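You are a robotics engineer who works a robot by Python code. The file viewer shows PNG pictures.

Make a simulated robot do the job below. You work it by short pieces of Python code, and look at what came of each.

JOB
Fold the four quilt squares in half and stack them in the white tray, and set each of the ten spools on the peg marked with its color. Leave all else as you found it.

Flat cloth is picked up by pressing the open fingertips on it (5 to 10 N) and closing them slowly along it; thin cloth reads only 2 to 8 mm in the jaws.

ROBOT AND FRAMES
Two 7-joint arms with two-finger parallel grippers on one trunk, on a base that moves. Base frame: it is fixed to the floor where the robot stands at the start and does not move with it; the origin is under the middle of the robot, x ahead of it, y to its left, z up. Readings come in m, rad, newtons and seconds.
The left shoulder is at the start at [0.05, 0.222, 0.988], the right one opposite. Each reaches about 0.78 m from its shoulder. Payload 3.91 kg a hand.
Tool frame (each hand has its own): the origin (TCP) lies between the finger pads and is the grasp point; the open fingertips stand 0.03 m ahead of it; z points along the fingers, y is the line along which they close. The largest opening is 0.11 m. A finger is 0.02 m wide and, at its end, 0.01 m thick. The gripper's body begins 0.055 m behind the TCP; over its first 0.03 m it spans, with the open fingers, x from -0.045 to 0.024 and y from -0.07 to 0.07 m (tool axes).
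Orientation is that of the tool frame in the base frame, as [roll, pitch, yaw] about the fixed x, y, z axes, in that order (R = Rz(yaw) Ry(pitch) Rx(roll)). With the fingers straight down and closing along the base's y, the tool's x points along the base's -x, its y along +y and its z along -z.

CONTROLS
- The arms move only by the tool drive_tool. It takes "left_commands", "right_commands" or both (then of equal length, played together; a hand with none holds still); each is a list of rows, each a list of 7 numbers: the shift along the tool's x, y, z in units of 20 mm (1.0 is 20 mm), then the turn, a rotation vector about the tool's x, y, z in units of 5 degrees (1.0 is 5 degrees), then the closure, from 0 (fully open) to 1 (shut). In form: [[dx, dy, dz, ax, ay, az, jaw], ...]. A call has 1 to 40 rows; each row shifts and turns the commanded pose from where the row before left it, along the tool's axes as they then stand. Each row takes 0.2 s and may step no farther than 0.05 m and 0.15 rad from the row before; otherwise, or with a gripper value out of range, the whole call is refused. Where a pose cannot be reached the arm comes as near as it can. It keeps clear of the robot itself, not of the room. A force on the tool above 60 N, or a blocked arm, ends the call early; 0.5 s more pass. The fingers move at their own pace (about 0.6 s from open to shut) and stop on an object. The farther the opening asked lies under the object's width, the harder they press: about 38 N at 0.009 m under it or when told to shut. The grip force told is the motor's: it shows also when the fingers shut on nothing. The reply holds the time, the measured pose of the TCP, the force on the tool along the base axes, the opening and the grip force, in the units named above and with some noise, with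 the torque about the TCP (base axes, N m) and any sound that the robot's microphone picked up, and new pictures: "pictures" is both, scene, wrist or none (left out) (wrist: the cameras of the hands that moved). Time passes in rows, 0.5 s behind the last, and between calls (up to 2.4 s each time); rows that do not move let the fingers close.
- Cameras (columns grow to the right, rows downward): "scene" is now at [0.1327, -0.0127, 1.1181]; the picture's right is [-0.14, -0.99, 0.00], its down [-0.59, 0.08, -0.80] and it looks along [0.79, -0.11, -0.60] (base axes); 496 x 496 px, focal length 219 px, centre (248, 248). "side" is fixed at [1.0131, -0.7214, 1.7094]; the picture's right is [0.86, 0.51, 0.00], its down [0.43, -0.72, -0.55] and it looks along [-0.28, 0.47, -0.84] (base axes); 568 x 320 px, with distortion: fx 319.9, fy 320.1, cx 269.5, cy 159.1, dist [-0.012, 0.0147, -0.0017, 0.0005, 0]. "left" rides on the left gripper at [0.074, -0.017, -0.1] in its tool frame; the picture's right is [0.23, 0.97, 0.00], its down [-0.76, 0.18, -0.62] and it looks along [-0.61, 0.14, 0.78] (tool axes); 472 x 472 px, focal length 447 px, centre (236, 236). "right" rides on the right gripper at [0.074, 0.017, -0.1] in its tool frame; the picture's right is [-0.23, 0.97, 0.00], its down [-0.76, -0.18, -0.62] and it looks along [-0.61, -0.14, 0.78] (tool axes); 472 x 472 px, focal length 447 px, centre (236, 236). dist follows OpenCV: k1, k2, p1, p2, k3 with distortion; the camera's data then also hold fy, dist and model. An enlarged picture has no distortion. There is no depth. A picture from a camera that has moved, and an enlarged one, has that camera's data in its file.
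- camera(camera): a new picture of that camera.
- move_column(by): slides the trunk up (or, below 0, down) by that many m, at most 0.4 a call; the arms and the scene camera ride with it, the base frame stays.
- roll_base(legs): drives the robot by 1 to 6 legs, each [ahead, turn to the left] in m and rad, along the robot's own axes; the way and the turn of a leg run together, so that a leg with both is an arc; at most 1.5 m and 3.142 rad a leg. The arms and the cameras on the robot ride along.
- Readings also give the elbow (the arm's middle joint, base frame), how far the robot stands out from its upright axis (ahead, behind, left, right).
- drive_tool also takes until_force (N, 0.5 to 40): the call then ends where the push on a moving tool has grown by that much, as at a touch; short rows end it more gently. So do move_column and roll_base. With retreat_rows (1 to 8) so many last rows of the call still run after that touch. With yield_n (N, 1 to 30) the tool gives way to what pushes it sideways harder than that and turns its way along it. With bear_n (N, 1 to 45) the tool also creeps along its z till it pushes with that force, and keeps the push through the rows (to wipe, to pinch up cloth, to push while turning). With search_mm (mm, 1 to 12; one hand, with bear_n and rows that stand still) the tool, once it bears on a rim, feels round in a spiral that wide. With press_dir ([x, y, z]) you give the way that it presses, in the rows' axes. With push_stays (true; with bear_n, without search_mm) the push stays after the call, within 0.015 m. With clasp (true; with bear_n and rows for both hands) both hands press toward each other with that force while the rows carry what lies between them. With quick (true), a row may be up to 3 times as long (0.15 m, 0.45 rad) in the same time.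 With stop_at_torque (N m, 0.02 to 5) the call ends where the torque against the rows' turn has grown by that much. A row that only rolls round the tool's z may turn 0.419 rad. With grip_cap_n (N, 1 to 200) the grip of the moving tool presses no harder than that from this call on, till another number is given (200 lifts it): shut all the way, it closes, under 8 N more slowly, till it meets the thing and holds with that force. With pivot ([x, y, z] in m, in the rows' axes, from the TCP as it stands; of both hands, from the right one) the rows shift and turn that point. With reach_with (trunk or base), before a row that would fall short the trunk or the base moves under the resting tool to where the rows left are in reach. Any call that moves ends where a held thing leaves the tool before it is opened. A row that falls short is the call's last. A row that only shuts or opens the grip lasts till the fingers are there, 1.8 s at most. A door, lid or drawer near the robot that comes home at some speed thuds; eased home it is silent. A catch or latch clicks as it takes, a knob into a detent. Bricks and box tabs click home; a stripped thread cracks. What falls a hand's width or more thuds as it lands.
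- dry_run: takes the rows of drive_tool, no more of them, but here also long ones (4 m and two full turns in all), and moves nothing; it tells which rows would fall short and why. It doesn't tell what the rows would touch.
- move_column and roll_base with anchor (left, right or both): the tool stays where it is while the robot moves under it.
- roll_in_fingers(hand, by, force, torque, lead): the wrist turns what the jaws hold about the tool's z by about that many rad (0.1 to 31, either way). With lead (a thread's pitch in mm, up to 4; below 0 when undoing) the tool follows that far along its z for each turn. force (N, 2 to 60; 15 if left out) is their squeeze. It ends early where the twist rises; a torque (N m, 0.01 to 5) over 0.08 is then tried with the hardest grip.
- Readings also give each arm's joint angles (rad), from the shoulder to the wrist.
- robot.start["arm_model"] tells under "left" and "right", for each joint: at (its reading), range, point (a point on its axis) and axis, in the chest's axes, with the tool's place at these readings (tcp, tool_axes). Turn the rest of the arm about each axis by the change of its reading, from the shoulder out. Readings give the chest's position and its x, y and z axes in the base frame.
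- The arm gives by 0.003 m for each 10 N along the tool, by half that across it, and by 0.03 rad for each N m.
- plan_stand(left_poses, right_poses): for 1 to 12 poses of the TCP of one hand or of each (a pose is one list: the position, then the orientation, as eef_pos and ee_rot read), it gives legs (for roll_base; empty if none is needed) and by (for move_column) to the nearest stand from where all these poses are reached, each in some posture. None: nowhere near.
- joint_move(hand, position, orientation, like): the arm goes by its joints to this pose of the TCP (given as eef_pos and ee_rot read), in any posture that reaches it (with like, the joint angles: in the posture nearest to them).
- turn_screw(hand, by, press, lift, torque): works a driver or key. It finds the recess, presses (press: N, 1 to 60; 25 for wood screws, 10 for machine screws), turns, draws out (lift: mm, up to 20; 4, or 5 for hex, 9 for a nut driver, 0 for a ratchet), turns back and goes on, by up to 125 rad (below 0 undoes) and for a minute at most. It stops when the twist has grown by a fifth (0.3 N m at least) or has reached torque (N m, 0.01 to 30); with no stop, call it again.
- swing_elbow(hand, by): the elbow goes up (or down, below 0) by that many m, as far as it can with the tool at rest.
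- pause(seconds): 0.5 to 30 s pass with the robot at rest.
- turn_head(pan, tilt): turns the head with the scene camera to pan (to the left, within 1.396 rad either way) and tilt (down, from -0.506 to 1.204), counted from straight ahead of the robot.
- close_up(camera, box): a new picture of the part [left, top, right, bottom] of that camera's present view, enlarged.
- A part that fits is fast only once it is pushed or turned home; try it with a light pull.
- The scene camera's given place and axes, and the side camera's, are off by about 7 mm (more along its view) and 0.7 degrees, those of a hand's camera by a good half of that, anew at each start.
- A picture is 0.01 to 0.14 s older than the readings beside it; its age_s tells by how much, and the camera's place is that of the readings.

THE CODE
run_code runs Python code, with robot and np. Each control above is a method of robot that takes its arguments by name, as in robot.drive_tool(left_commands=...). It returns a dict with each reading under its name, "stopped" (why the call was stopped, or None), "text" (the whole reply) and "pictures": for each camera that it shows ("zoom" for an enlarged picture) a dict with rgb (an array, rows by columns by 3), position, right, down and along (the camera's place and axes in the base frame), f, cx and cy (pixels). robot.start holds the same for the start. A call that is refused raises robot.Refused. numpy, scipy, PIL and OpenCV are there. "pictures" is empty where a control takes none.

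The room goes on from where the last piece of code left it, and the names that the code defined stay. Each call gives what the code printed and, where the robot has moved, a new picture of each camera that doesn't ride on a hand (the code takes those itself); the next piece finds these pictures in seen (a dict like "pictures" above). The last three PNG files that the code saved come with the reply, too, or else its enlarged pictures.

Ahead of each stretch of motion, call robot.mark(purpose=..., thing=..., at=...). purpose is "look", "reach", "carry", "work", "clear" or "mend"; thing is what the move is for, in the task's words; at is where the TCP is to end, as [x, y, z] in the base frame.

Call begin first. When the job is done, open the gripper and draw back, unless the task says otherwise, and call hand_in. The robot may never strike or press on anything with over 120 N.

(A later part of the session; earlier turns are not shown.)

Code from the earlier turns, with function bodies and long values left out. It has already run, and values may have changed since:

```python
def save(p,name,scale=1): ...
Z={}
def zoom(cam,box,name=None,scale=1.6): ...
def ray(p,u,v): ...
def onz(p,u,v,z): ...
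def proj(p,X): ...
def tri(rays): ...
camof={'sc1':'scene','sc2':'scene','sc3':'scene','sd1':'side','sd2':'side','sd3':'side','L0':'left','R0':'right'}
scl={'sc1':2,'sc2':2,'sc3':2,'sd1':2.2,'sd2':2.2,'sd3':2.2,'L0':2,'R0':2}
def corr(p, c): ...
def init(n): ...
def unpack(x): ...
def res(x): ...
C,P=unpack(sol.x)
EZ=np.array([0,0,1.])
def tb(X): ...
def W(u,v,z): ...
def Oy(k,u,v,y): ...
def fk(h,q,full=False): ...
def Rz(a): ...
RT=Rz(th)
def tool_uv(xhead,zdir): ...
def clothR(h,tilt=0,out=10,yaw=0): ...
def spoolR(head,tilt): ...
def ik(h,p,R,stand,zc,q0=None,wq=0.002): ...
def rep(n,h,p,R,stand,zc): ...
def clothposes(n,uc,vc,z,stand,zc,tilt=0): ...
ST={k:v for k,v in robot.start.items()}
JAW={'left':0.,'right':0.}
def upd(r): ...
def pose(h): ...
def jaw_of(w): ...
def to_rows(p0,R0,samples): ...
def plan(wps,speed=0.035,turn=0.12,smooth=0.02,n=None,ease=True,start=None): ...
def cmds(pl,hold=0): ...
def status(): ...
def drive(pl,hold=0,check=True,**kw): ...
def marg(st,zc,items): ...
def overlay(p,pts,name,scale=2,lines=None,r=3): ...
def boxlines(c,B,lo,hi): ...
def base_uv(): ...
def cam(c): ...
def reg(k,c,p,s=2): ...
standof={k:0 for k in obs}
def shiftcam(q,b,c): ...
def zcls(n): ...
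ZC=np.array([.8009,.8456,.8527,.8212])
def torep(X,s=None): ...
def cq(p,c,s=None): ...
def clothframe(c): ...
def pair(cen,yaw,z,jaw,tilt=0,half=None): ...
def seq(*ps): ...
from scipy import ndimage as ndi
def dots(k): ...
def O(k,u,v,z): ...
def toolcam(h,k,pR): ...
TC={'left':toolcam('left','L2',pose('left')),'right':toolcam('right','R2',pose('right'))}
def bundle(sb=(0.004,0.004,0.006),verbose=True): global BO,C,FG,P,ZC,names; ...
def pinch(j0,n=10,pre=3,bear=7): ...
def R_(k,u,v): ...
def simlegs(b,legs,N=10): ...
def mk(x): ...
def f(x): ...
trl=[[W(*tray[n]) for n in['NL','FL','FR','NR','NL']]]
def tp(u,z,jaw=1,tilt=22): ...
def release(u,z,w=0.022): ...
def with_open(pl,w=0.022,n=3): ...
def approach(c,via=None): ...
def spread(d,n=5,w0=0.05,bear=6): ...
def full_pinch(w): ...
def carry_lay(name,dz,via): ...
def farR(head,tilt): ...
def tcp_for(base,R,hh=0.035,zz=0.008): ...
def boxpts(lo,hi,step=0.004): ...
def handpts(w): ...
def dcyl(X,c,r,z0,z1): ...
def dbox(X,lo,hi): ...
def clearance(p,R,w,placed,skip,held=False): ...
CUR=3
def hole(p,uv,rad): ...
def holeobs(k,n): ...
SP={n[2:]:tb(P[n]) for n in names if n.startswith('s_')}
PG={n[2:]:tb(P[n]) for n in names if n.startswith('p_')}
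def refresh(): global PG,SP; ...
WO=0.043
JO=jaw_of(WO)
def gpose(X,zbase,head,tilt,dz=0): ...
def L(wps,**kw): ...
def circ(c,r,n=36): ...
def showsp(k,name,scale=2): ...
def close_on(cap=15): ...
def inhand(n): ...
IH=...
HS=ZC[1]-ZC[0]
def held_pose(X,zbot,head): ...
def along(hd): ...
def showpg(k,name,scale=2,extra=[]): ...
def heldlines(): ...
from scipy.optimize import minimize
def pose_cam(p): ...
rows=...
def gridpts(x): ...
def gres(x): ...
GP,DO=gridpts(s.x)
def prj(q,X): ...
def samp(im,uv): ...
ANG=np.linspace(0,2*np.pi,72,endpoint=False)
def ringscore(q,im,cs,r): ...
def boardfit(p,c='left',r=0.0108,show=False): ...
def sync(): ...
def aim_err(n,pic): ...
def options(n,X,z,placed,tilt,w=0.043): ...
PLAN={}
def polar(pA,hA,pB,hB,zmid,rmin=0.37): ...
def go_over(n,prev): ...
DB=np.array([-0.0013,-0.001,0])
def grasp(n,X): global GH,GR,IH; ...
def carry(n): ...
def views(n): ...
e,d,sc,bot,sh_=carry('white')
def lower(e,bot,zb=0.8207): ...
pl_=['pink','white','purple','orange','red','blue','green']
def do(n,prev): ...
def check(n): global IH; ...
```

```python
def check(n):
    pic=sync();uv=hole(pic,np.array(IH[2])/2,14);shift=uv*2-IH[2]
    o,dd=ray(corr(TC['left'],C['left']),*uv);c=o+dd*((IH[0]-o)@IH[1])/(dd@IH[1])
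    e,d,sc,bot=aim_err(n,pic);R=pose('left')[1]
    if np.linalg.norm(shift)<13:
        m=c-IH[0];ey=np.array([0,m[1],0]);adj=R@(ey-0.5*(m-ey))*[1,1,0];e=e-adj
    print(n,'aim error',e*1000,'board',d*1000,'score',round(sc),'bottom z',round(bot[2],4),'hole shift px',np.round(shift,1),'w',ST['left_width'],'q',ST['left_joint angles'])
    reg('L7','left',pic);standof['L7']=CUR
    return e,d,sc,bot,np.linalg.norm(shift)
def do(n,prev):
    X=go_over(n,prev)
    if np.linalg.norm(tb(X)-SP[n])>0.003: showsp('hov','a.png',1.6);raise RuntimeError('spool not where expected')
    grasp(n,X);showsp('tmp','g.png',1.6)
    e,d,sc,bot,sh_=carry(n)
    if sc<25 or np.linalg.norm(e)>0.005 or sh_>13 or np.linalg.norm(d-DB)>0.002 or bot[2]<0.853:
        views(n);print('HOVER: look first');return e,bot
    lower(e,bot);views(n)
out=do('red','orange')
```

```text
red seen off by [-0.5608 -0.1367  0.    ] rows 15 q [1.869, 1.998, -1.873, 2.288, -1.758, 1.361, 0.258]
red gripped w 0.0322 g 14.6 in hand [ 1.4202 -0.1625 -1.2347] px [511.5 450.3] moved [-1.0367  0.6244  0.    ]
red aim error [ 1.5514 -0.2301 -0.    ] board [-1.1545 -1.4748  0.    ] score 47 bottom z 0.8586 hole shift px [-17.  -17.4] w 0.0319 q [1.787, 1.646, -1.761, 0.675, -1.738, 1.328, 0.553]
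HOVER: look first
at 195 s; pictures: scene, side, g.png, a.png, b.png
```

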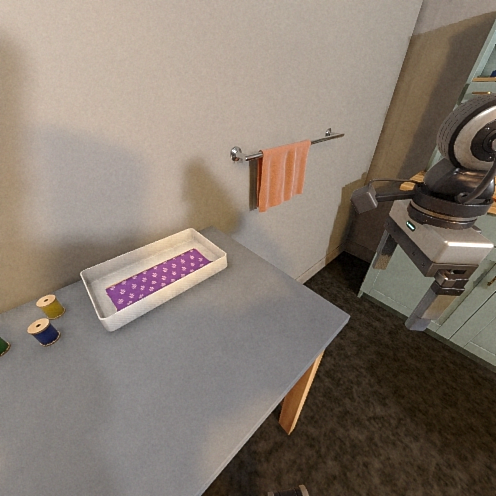

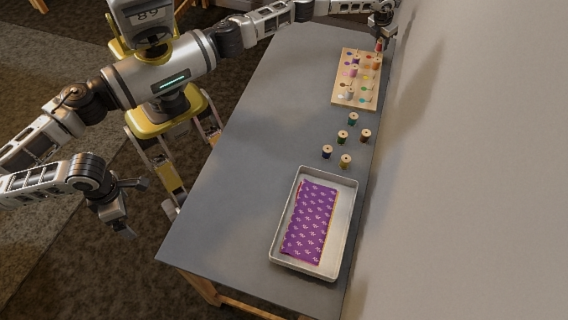

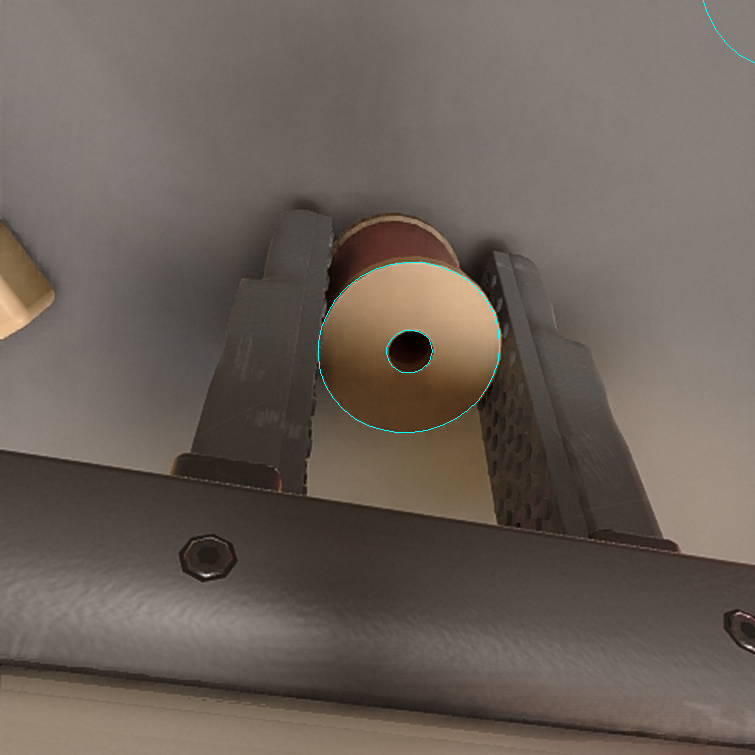

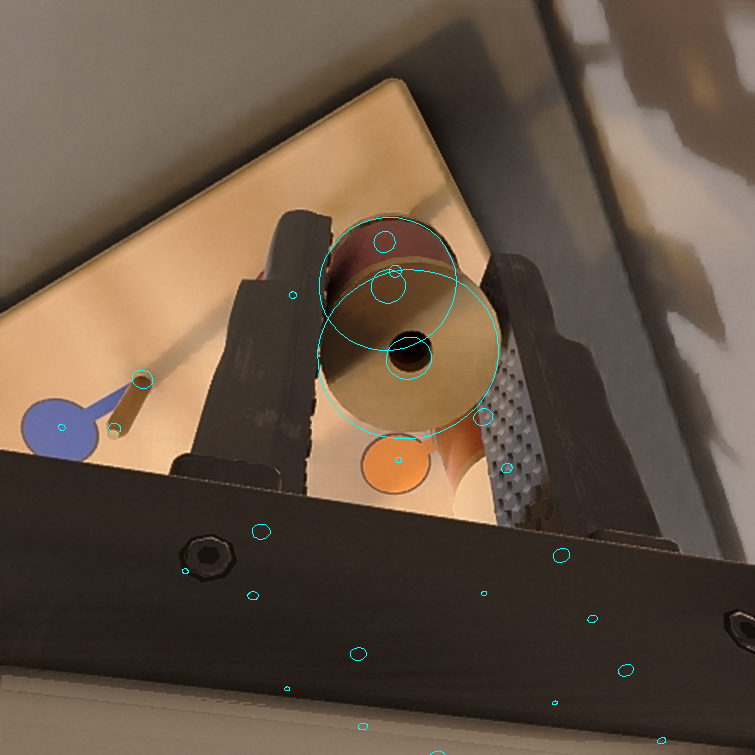

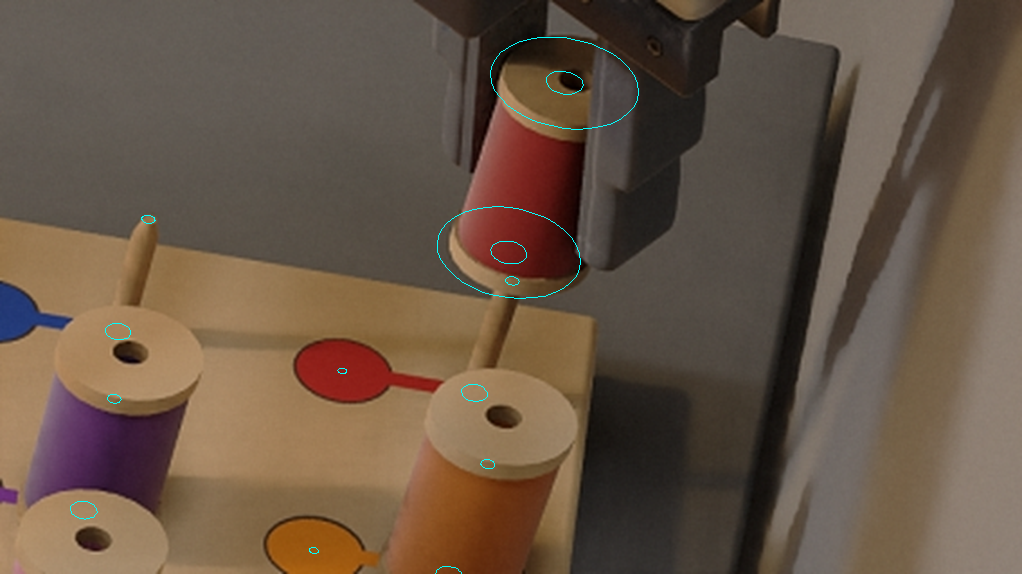

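```python
def holefit(q,pic,c0,ax,span=0.003):
    """centre of a spool's top hole; c0 guess, ax the spool's axis, all in q's frame"""
    im=np.log(ndi.gaussian_filter(pic['rgb'].astype(float).mean(2),0.5)+12)
    e1=np.cross(ax,[0,1,0.]);e1/=np.linalg.norm(e1);e2=np.cross(ax,e1);ring=np.outer(np.cos(ANG),e1)+np.outer(np.sin(ANG),e2)
    def sc(d):
        c=c0+d[0]*e1+d[1]*e2
        return np.nan_to_num(np.clip(samp(im,prj(q,c+ring*0.0043))-samp(im,prj(q,c+ring*0.0036)),-0.2,0.7)).mean()
    g=np.arange(-span,span+1e-9,0.0003);b_=max((sc((x,y)),x,y) for x in g for y in g)
    s=minimize(lambda d:-sc(d),b_[1:],method='Nelder-Mead',options=dict(initial_simplex=np.array(b_[1:])+[[0,0],[2e-4,0],[0,2e-4]],xatol=1e-5))
    return c0+s.x[0]*e1+s.x[1]*e2,-s.fun
TCc=corr(TC['left'],C['left'])
def inhand_from(pic,n):
    p,R=pose_cam(pic);X,sc=holefit(cq(pic,'left'),pic,P['s_'+n],EZ,0.004)
    c=R.T@(torep(X)-p);return c,R.T@EZ,tuple(proj(TCc,c)*2),X
def inhand(n):
    reg('tmp','left',cam('left'));standof['tmp']=CUR;return inhand_from(Z['tmp'],n)
def slip(pic):
    c,sc=holefit(TCc,pic,IH[0],IH[1],0.004);return (c-IH[0]),sc
def check(n):
    pic=sync();m,s2=slip(pic);e,d,sc,bot=aim_err(n,pic)
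    print(n,'aim error',e*1000,'board',d*1000,'score',round(sc),'bottom z',round(bot[2],4),'slip mm',m*1000,round(s2,2),'w',ST['left_width'],'q',ST['left_joint angles'])
    reg('L7','left',pic);standof['L7']=CUR
    return e,d,sc,bot,np.linalg.norm(m)*7500
def lower(e,bot,zb=0.8207):
    p,R=pose('left');dz=zb-bot[2];z1=min(0,0.8545-bot[2])
    s=[(p+e+[0,0,z1],R,1)]+[(p+e+[0,0,z1+(dz-z1)*t],R,1) for t in(0.12,0.3,0.55,0.8,0.95,1)]
    r=drive({'left':s},until_force=7);pic=sync();p,R=pose('left');b_=p+R@IH[0]-HS*(R@IH[1]);m,s2=slip(pic)
    print('lowered to',round(b_[2],4),'F',ST['left_wrist_force'],r['stopped'],'w',ST['left_width'],'slip mm',m*1000)
    reg('L7','left',pic);standof['L7']=CUR
_hv=holeobs
def holeobs(k,n):
    q=cq(Z[k],camof[k],standof.get(k,0));X,sc=holefit(q,Z[k],P['s_'+n],EZ,0.004);return tuple(proj(q,X)*scl[k])
old=IH;IH=inhand_from(Z['tmp'],'red');print(old[0]*1000,IH[0]*1000,IH[2])
e,d,sc,bot,sh_=check('red');views('red')
```

```text
[ 1.4202 -0.1625 -1.2347] [ 3.0462 -0.2346 -0.7735] (np.float64(513.8913657141078), np.float64(439.2900483923449))
red aim error [ 0.8788 -1.7758 -0.    ] board [-1.1513 -1.4697  0.    ] score 48 bottom z 0.8586 slip mm [-0.0765 -0.1383 -0.0225] 0.7 w 0.0319 q [1.787, 1.646, -1.761, 0.675, -1.738, 1.328, 0.553]
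at 195 s; pictures: a.png, b.png
```

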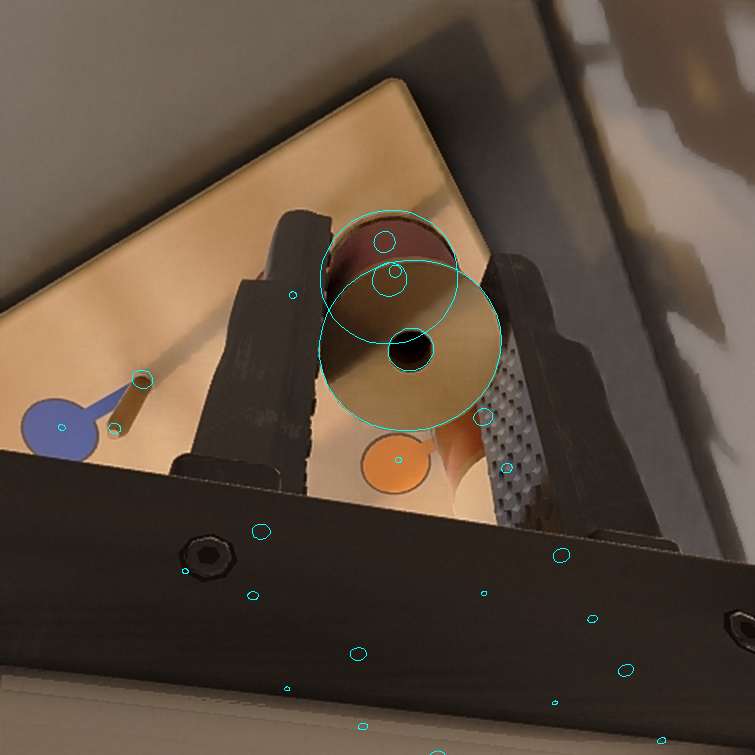

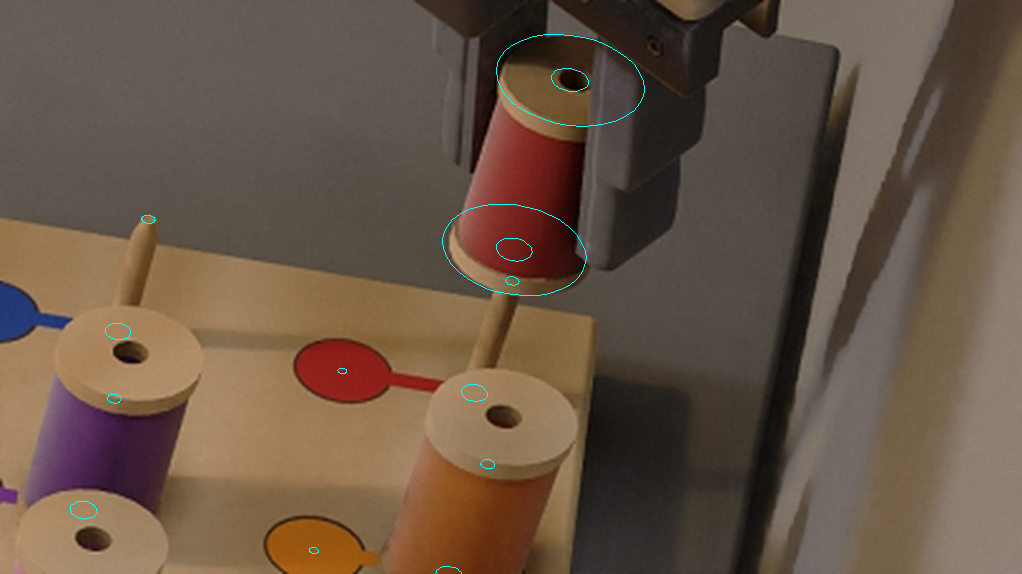

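```python
robot.mark(purpose='carry',thing='red spool',at=list(held_pose(np.r_[GP['red'],0]+d,0.821,PLAN['red'][2])[0]))
lower(e,bot);views('red')
```

```text
lowered to 0.8209 F [0.7, 0.6, -1.6] None w 0.0319 slip mm [-0.0721 -0.0625 -0.0208]
at 198 s; pictures: scene, side, a.png, b.png
```

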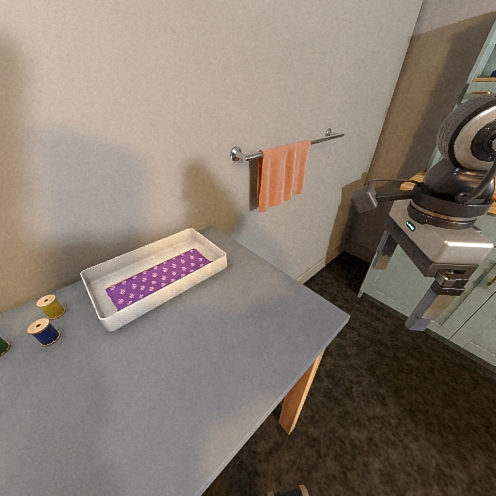

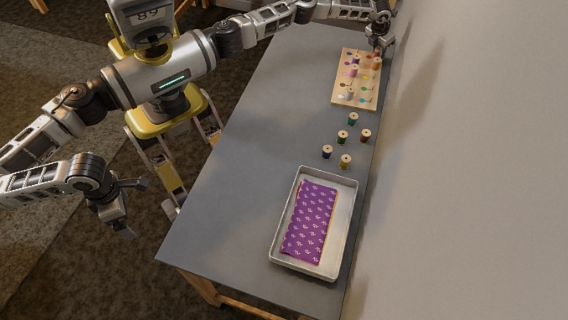

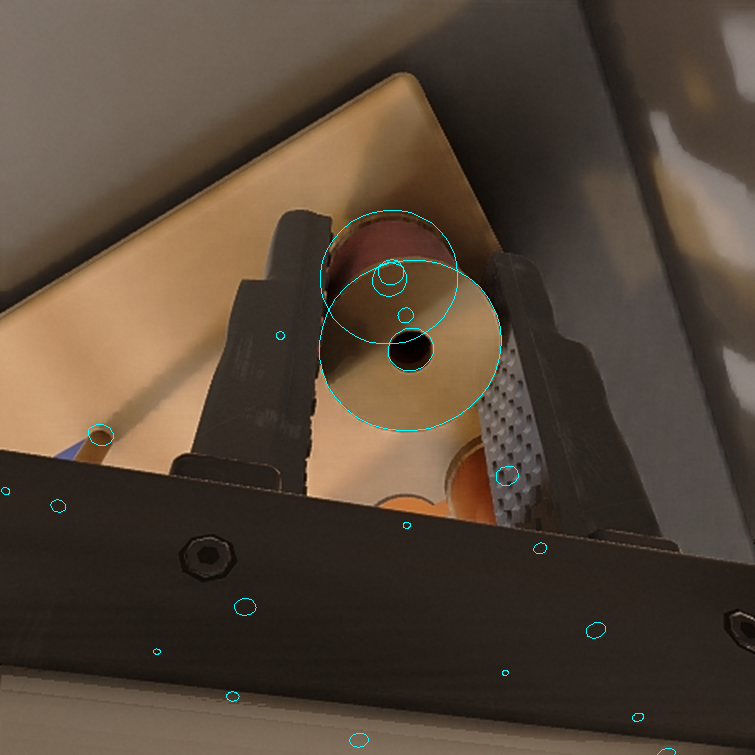

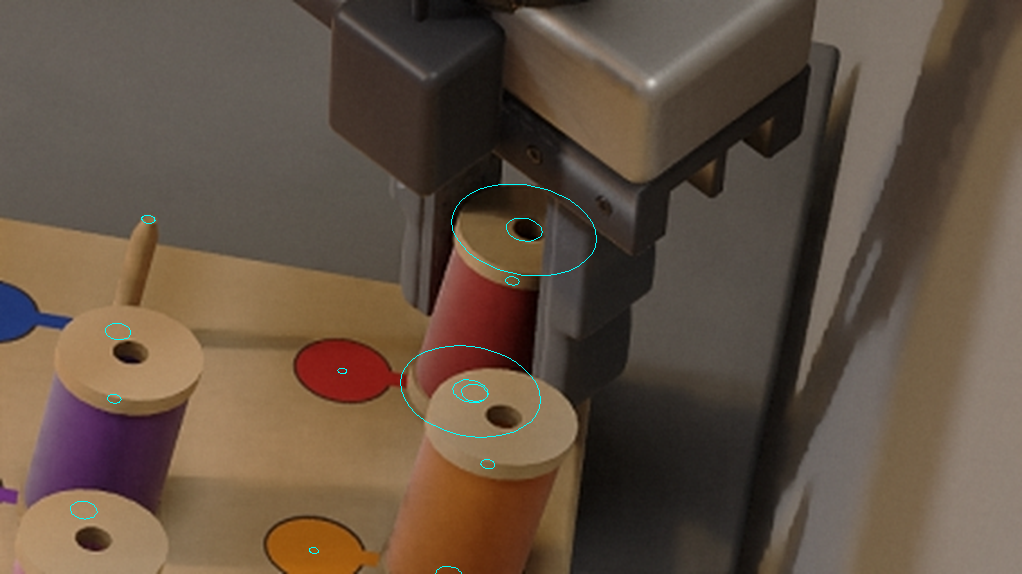

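```python
PLACED=['pink','white','purple','orange','red']
_L=L
SKIP=[None]
def L(wps,**kw):
    pl=_L(wps,**kw)
    if len(wps)>2:
        cs=[clearance(tb(p),RT.T@R,WO if JAW['left']<1 else .032,PLACED,SKIP[0]) for p,R,_ in pl['left'][3:]]
        c=min(cs);print('  path clearance',round(c[0]*1000),c[1])
        if c[0]<0.004 and c[1]!='S'+PLACED[-1]: raise RuntimeError('path too near')
    return pl
def do(n,prev):
    SKIP[0]=n
    X=go_over(n,prev)
    if np.linalg.norm(tb(X)-SP[n])>0.003: showsp('hov','a.png',1.6);raise RuntimeError('spool not where expected')
    grasp(n,X)
    e,d,sc,bot,sh_=carry(n)
    if sc<25 or np.linalg.norm(e)>0.005 or sh_>8 or np.linalg.norm(d-DB)>0.002 or bot[2]<0.853:
        views(n);print('HOVER: look first');return e,bot
    lower(e,bot);views(n);PLACED.append(n)
out=do('blue','red')
```

```text
path clearance 23 Sorange
blue seen off by [-0.8382 -0.028   0.    ] rows 20 q [1.766, 1.281, -1.868, 2.016, -1.792, 1.281, 0.927]
blue gripped w 0.0304 g 14.9 in hand [ 2.2831 -0.0622 -0.9496] px [513.7 444.5] moved [0.4144 0.0002 0.    ]
  path clearance 28 Spurple
blue aim error [ 0.5282 -0.2839 -0.    ] board [-1.2378 -1.2284  0.    ] score 89 bottom z 0.8581 slip mm [ 0.1244 -0.1262  0.0352] 0.66 w 0.0304 q [1.902, 2.025, -1.674, 1.22, -1.927, 1.47, 0.604]
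lowered to 0.8214 F [1.3, 0.2, -0.9] None w 0.0304 slip mm [ 0.1925 -0.2     0.0544]
at 212 s; pictures: scene, side, a.png, b.png
```

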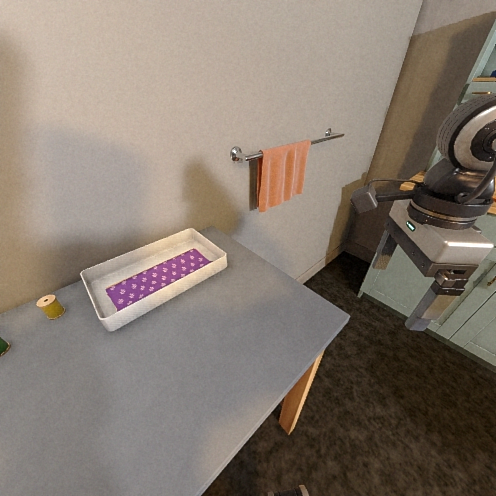

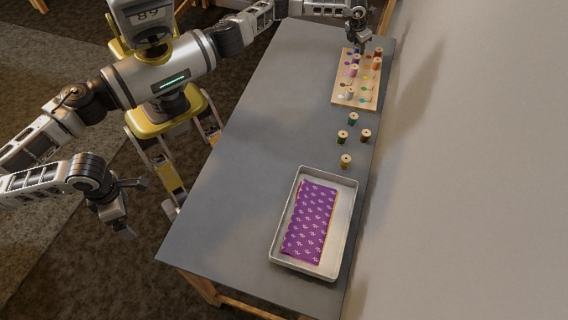

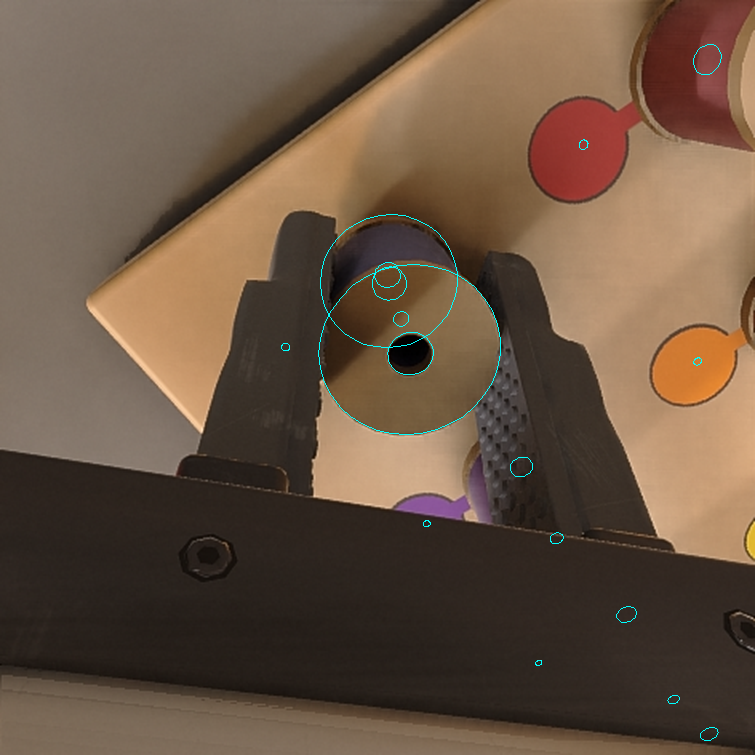

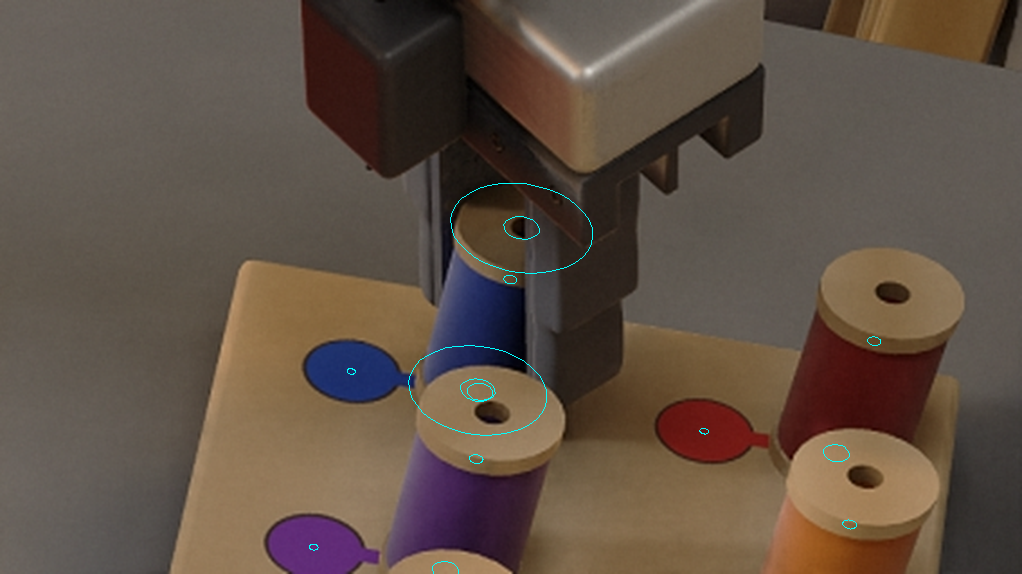

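```python
pl_=list(PLACED)
for n,tilt in(('yellow',22),('green',22),('teal',25),('brown',28)):
    a,b_=options(n,SP[n],.8,pl_,tilt),options(n,PG[n],.82,pl_,tilt);print(n,a,b_);PLAN[n]=(tilt,a[1],b_[1]);pl_.append(n)
out=do('yellow','blue')
```

```text
yellow (2.095, -25, 31, 'tray', 0.73, 4, 0.398) (np.float64(1.985), 51, 15, 'Sorange', 0.77, 6, 0.484)
green (2.095, -14, 33, 'sbrown', 0.51, 4, 0.35) (np.float64(1.914), 45, 13, 'Syellow', 0.74, 6, 0.458)
teal (np.float64(2.095), -1, 25, 'Swhite', 0.56, 4, 0.361) (np.float64(1.775), 3, 10, 'Sgreen', 0.8, 2, 0.428)
brown (np.float64(2.071), -9, 19, 'wall', 0.75, 4, 0.404) (np.float64(1.776), 49, 11, 'Swhite', 0.59, 4, 0.367)
  path clearance 23 Spurple
yellow seen off by [-0.5366 -0.0841  0.    ] rows 20 q [1.74, 1.182, -1.883, 1.799, -1.836, 1.141, 0.852]
yellow gripped w 0.0313 g 13.2 in hand [ 3.9663 -0.4012 -0.4689] px [514.3 432.6] moved [0.3077 0.7929 0.    ]
  path clearance 22 Sorange
yellow aim error [ 1.2338  0.7071 -0.    ] board [-1.6111 -1.5614  0.    ] score 53 bottom z 0.8564 slip mm [ 0.1855 -0.1     0.0747] 0.7 w 0.0313 q [1.672, 1.759, -1.688, 1.363, -1.923, 1.375, 1.121]
lowered to 0.821 F [0.2, 0.1, -1.8] None w 0.0313 slip mm [0.0352 0.051  0.0138]
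at 226 s; pictures: scene, side, a.png, b.png
```

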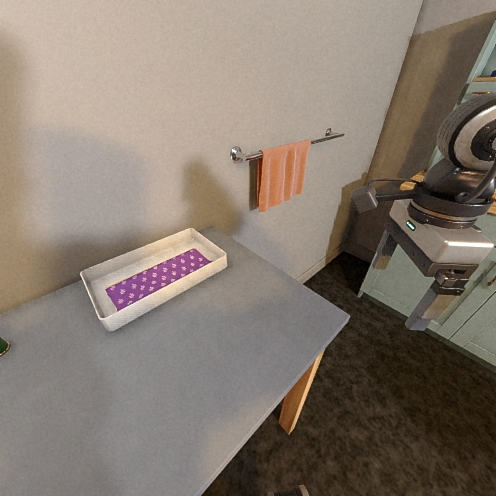

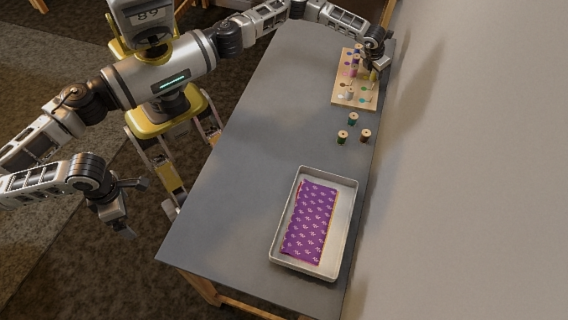

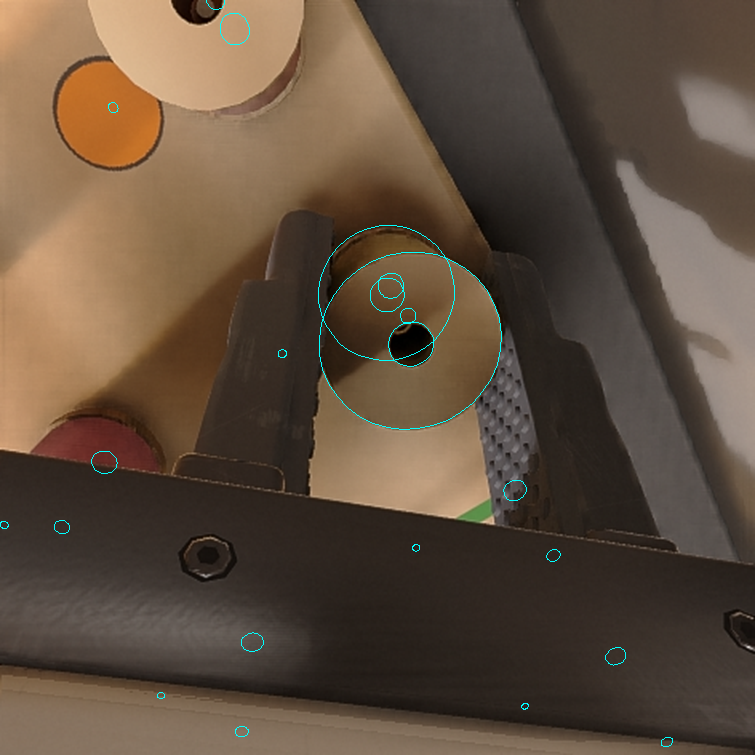

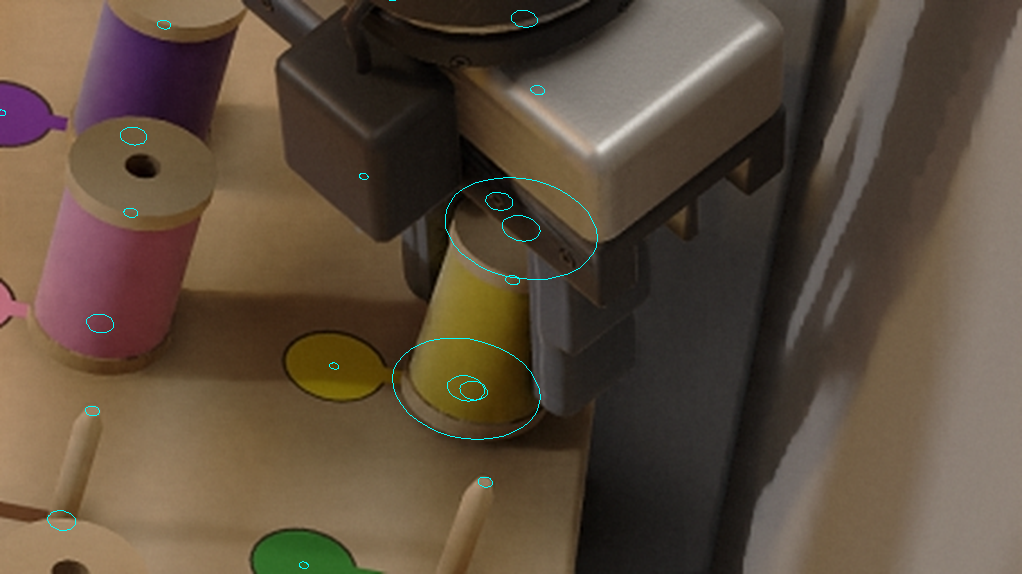

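```python
out=do('green','yellow')
```

```text
path clearance 33 Swhite
green seen off by [-0.5369 -0.0961  0.    ] rows 15 q [1.539, 1.494, -1.637, 2.005, -1.922, 1.248, 0.927]
green gripped w 0.0301 g 14.6 in hand [ 3.283  -0.1378 -0.5529] px [514.9 437.2] moved [0.35   0.4122 0.    ]
  path clearance 20 Syellow
green aim error [ 0.7269 -0.0988 -0.    ] board [-1.5346 -1.4178  0.    ] score 51 bottom z 0.8578 slip mm [-0.0925 -0.2    -0.0379] 0.7 w 0.0301 q [1.438, 1.714, -1.496, 1.51, -1.915, 1.374, 1.227]
lowered to 0.8204 F [0.4, 1.1, -0.6] None w 0.0301 slip mm [-0.1591 -0.1649 -0.0651]
at 239 s; pictures: scene, side, a.png, b.png
```

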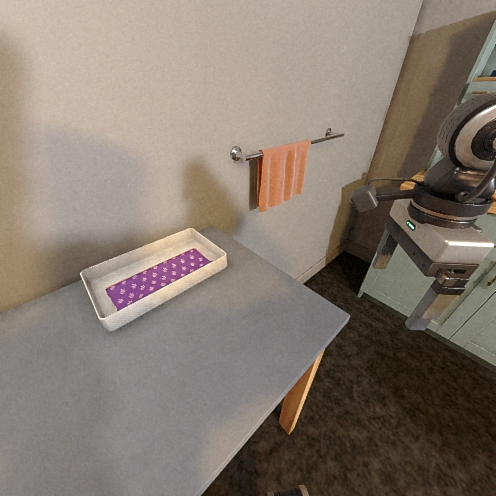

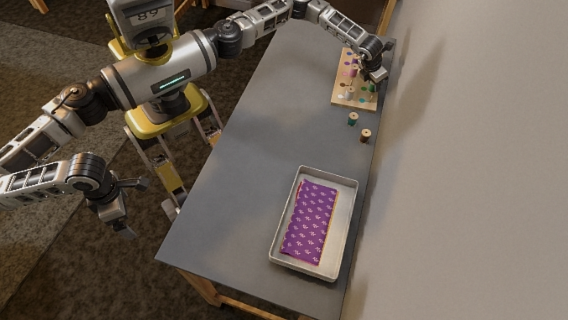

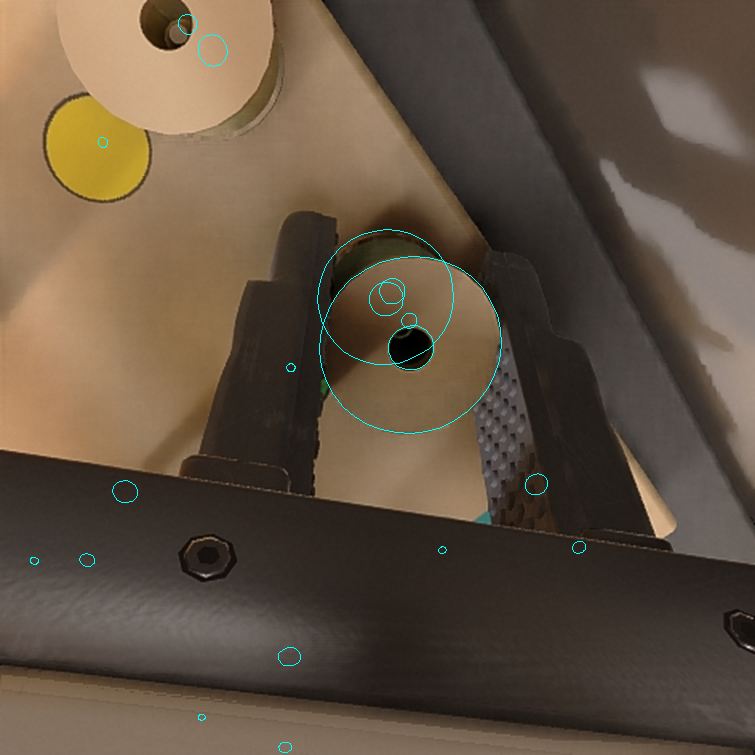

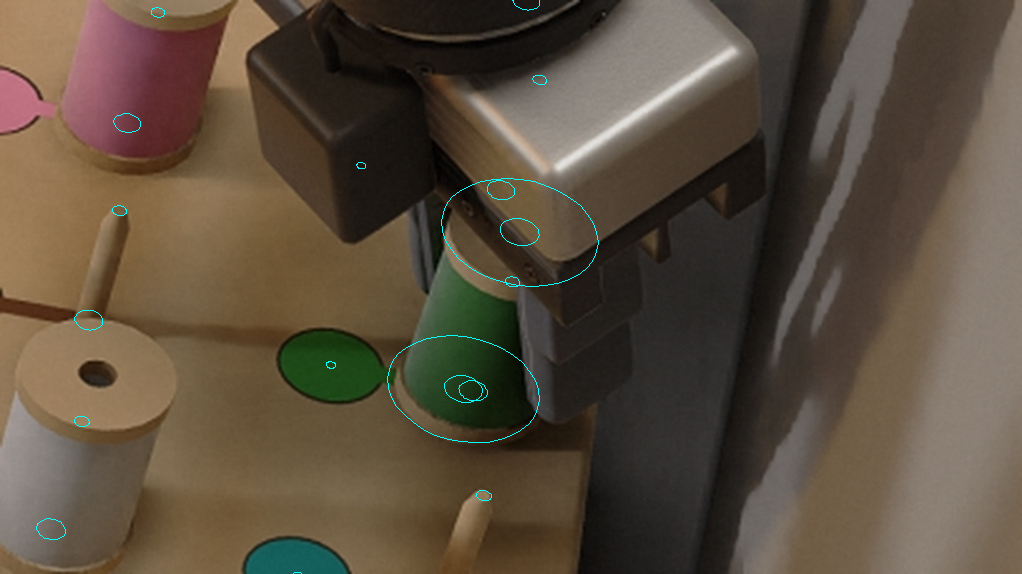

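```python
res_=[]
for hd_ in(25,32,38,44):
    R=farR(hd_,25);p=tcp_for([*PG['teal'][:2],.82],R);X=handpts(WO)@R.T+p
    print(hd_,clearance(p,R,WO,PLACED,'teal'),'max u',X[:,0].max())
PLAN['teal']=(25,-1,38)
out=do('teal','green')
```

```text
25 (np.float64(0.009282864579546954), 'Sgreen') max u 0.5135912865445709
32 (np.float64(0.010637251831018667), 'Sgreen') max u 0.5101070147530478
38 (np.float64(0.010896077383902941), 'Sgreen') max u 0.5164015653368575
44 (np.float64(0.01209598912542454), 'Sgreen') max u 0.5222660202544697
  path clearance 26 Sgreen
teal seen off by [-0.995   0.2054  0.    ] rows 13 q [1.321, 1.7, -1.45, 1.97, -1.941, 1.162, 0.941]
teal gripped w 0.0319 g 14.7 in hand [ 4.6295 -0.4285 -0.5258] px [515.4 429.1] moved [0.016  0.7042 0.    ]
  path clearance 20 Sgreen
teal aim error [ 0.2109  0.5577 -0.    ] board [-1.5026 -1.191   0.    ] score 30 bottom z 0.8578 slip mm [0.1812 0.1    0.0846] 0.7 w 0.0319 q [1.353, 1.655, -1.419, 1.658, -1.99, 1.381, 1.319]
lowered to 0.8209 F [0.2, 0.9, -1.0] None w 0.0319 slip mm [-0.0905  0.1    -0.0425]
at 250 s; pictures: scene, side, a.png, b.png
```

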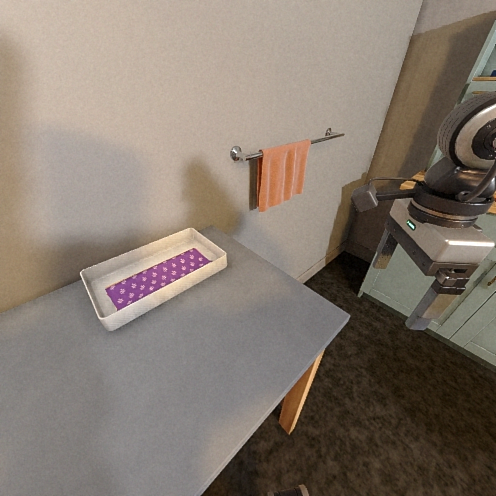

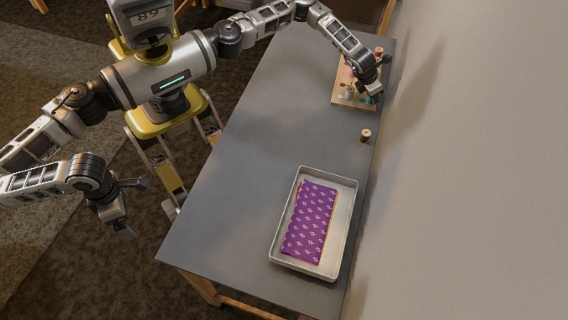

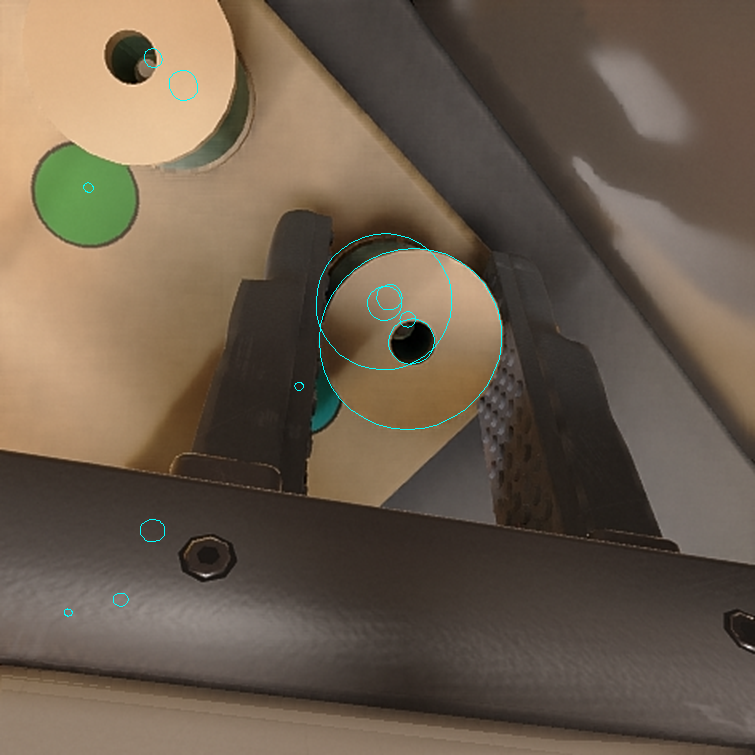

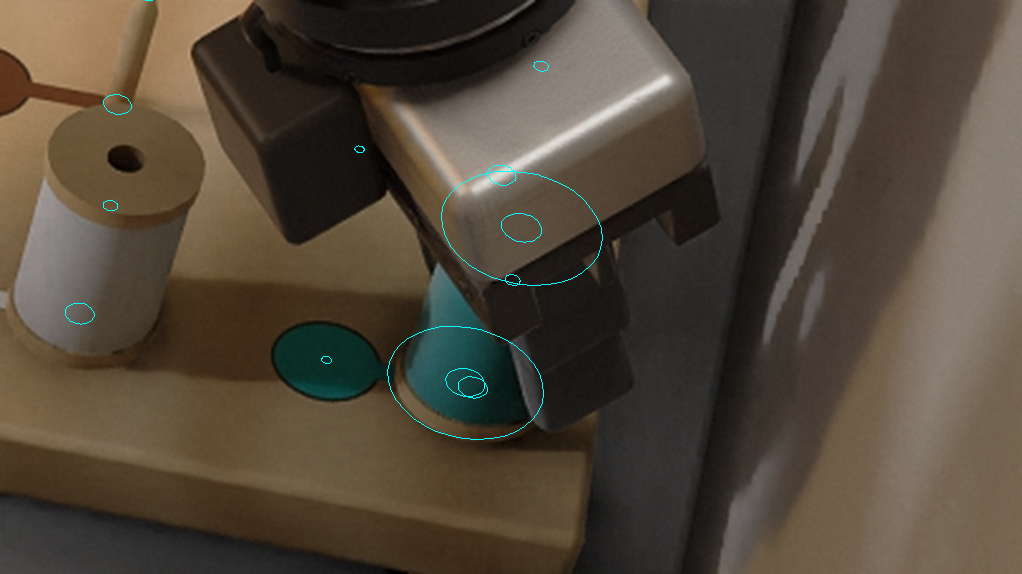

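```python
out=do('brown','teal')
```

```text
path clearance 19 wall
brown seen off by [-0.5386 -0.0963  0.    ] rows 13 q [1.307, 1.459, -1.41, 1.77, -1.977, 1.136, 0.843]
brown gripped w 0.0313 g 14.0 in hand [ 4.5151 -0.2968  0.0964] px [515.9 427.3] moved [0.0071 0.0053 0.    ]
  path clearance 22 Spink
brown aim error [ 0.1827 -0.0104 -0.    ] board [-1.4515 -1.2521  0.    ] score 94 bottom z 0.8578 slip mm [-0.0885  0.1    -0.0466] 0.7 w 0.0313 q [1.442, 1.958, -1.552, 1.948, -2.054, 1.407, 1.51]
lowered to 0.8202 F [1.0, 0.2, -1.1] None w 0.0313 slip mm [-0.0043  0.0939 -0.0019]
at 262 s; pictures: scene, side, a.png, b.png
```

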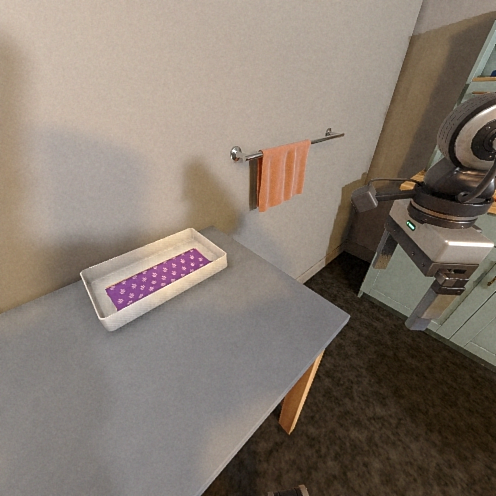

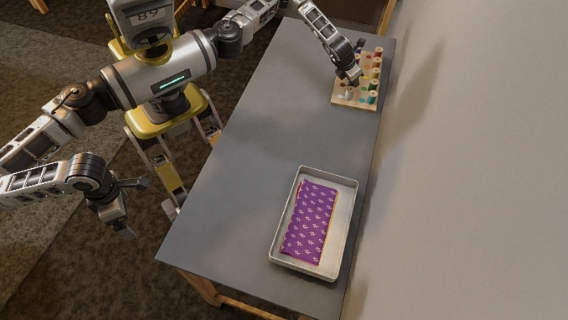

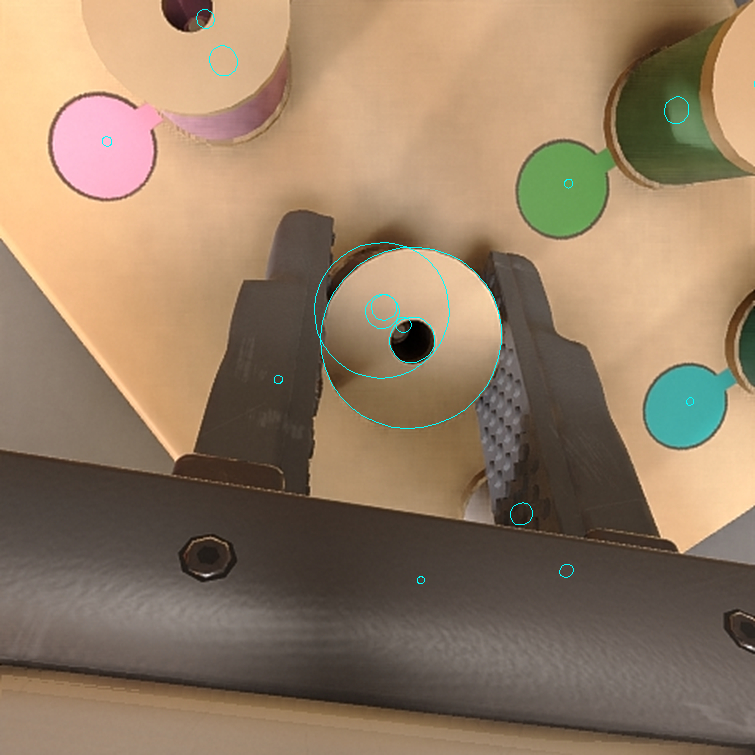

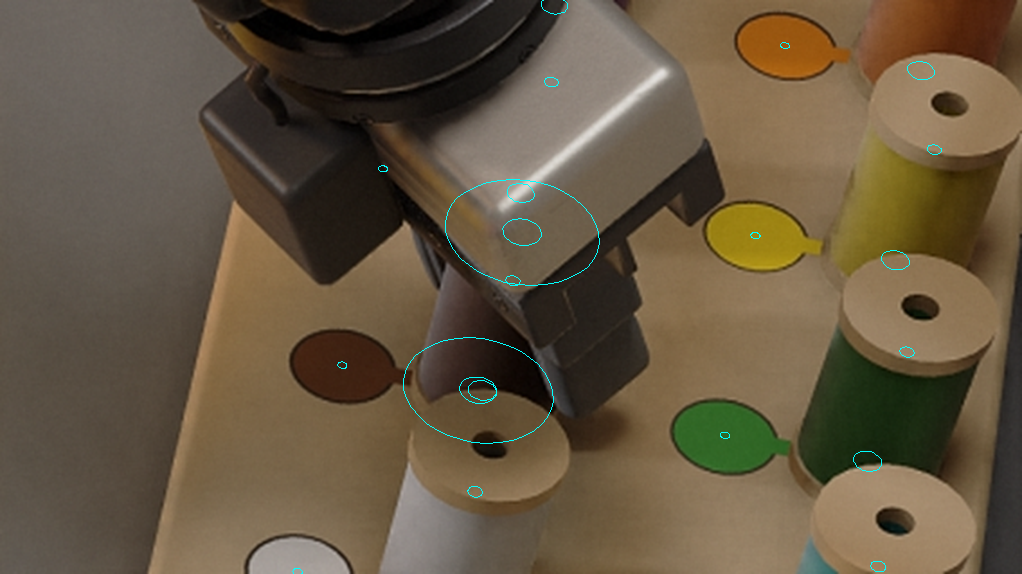

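```python
p0,R0=pose('left')
w=[(p0+[0,0,0.055],R0,JO),(W(.33,.12,.955),RT@farR(25,18),0.3),(W(.25,-.07,.975),RT@farR(-10,5),0.)]
pl=_L(w,speed=0.035,smooth=0.011)
s=[(p0,R0,JO)]*2+[(a,b_,JO if a[2]<p0[2]+0.05 else j) for a,b_,j in pl['left']]
robot.mark(purpose='clear',thing='brown spool',at=list(w[-1][0]))
r=drive({'left':s},hold=1);status()
reg('b','side',zoom('side',[320,35,395,115]));reg('a','side',zoom('side',[265,160,365,285]))
for n in rows:
    q=cq(Z['b'],'side');X,sc=holefit(q,Z['b'],np.r_[GP[n],ZC[3]+HS],EZ,0.004);print(n,'top off the seated place by mm',np.round((X[:2]-GP[n])*1000,1),round(sc,2))
save(Z['b'],'b.png',2.2);overlay(cq(Z['a'],'side'),[],'a.png',2,trl);zoom('scene',[75,205,235,365],'c',2)
```

```text
t 265.5 stopped None base [0.334, -0.2505, -0.384] chest [0.3341, -0.249, 1.087]
left uvz [ 0.2505 -0.0704  0.975 ] F [0.6, 0.2, -1.0] w 0.1085 g 0.0 q [1.515, 1.415, -1.178, 2.365, -1.419, 1.801, 1.375] elbow z 1.091
right uvz [-0.0477 -0.5643  0.9804] F [-0.3, -1.1, -0.6] w 0.1079 g 0.1 q [1.447, 1.223, -1.105, 2.215, -1.389, 1.876, -0.333] elbow z 1.081
white top off the seated place by mm [ 1.1 -0. ] 0.42
brown top off the seated place by mm [ 1.1 -0.4] 0.41
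pink top off the seated place by mm [ 0.4 -0.3] 0.36
purple top off the seated place by mm [ 1.  -0.6] 0.34
blue top off the seated place by mm [ 1.4 -0.9] 0.3
teal top off the seated place by mm [ 0.3 -0.2] 0.44
green top off the seated place by mm [ 0.2 -1. ] 0.37
yellow top off the seated place by mm [ 0.4 -1.1] 0.35
orange top off the seated place by mm [ 0.5 -1. ] 0.35
red top off the seated place by mm [0.7 0.1] 0.35
at 265 s; pictures: scene, side, b.png, a.png, c.png
```

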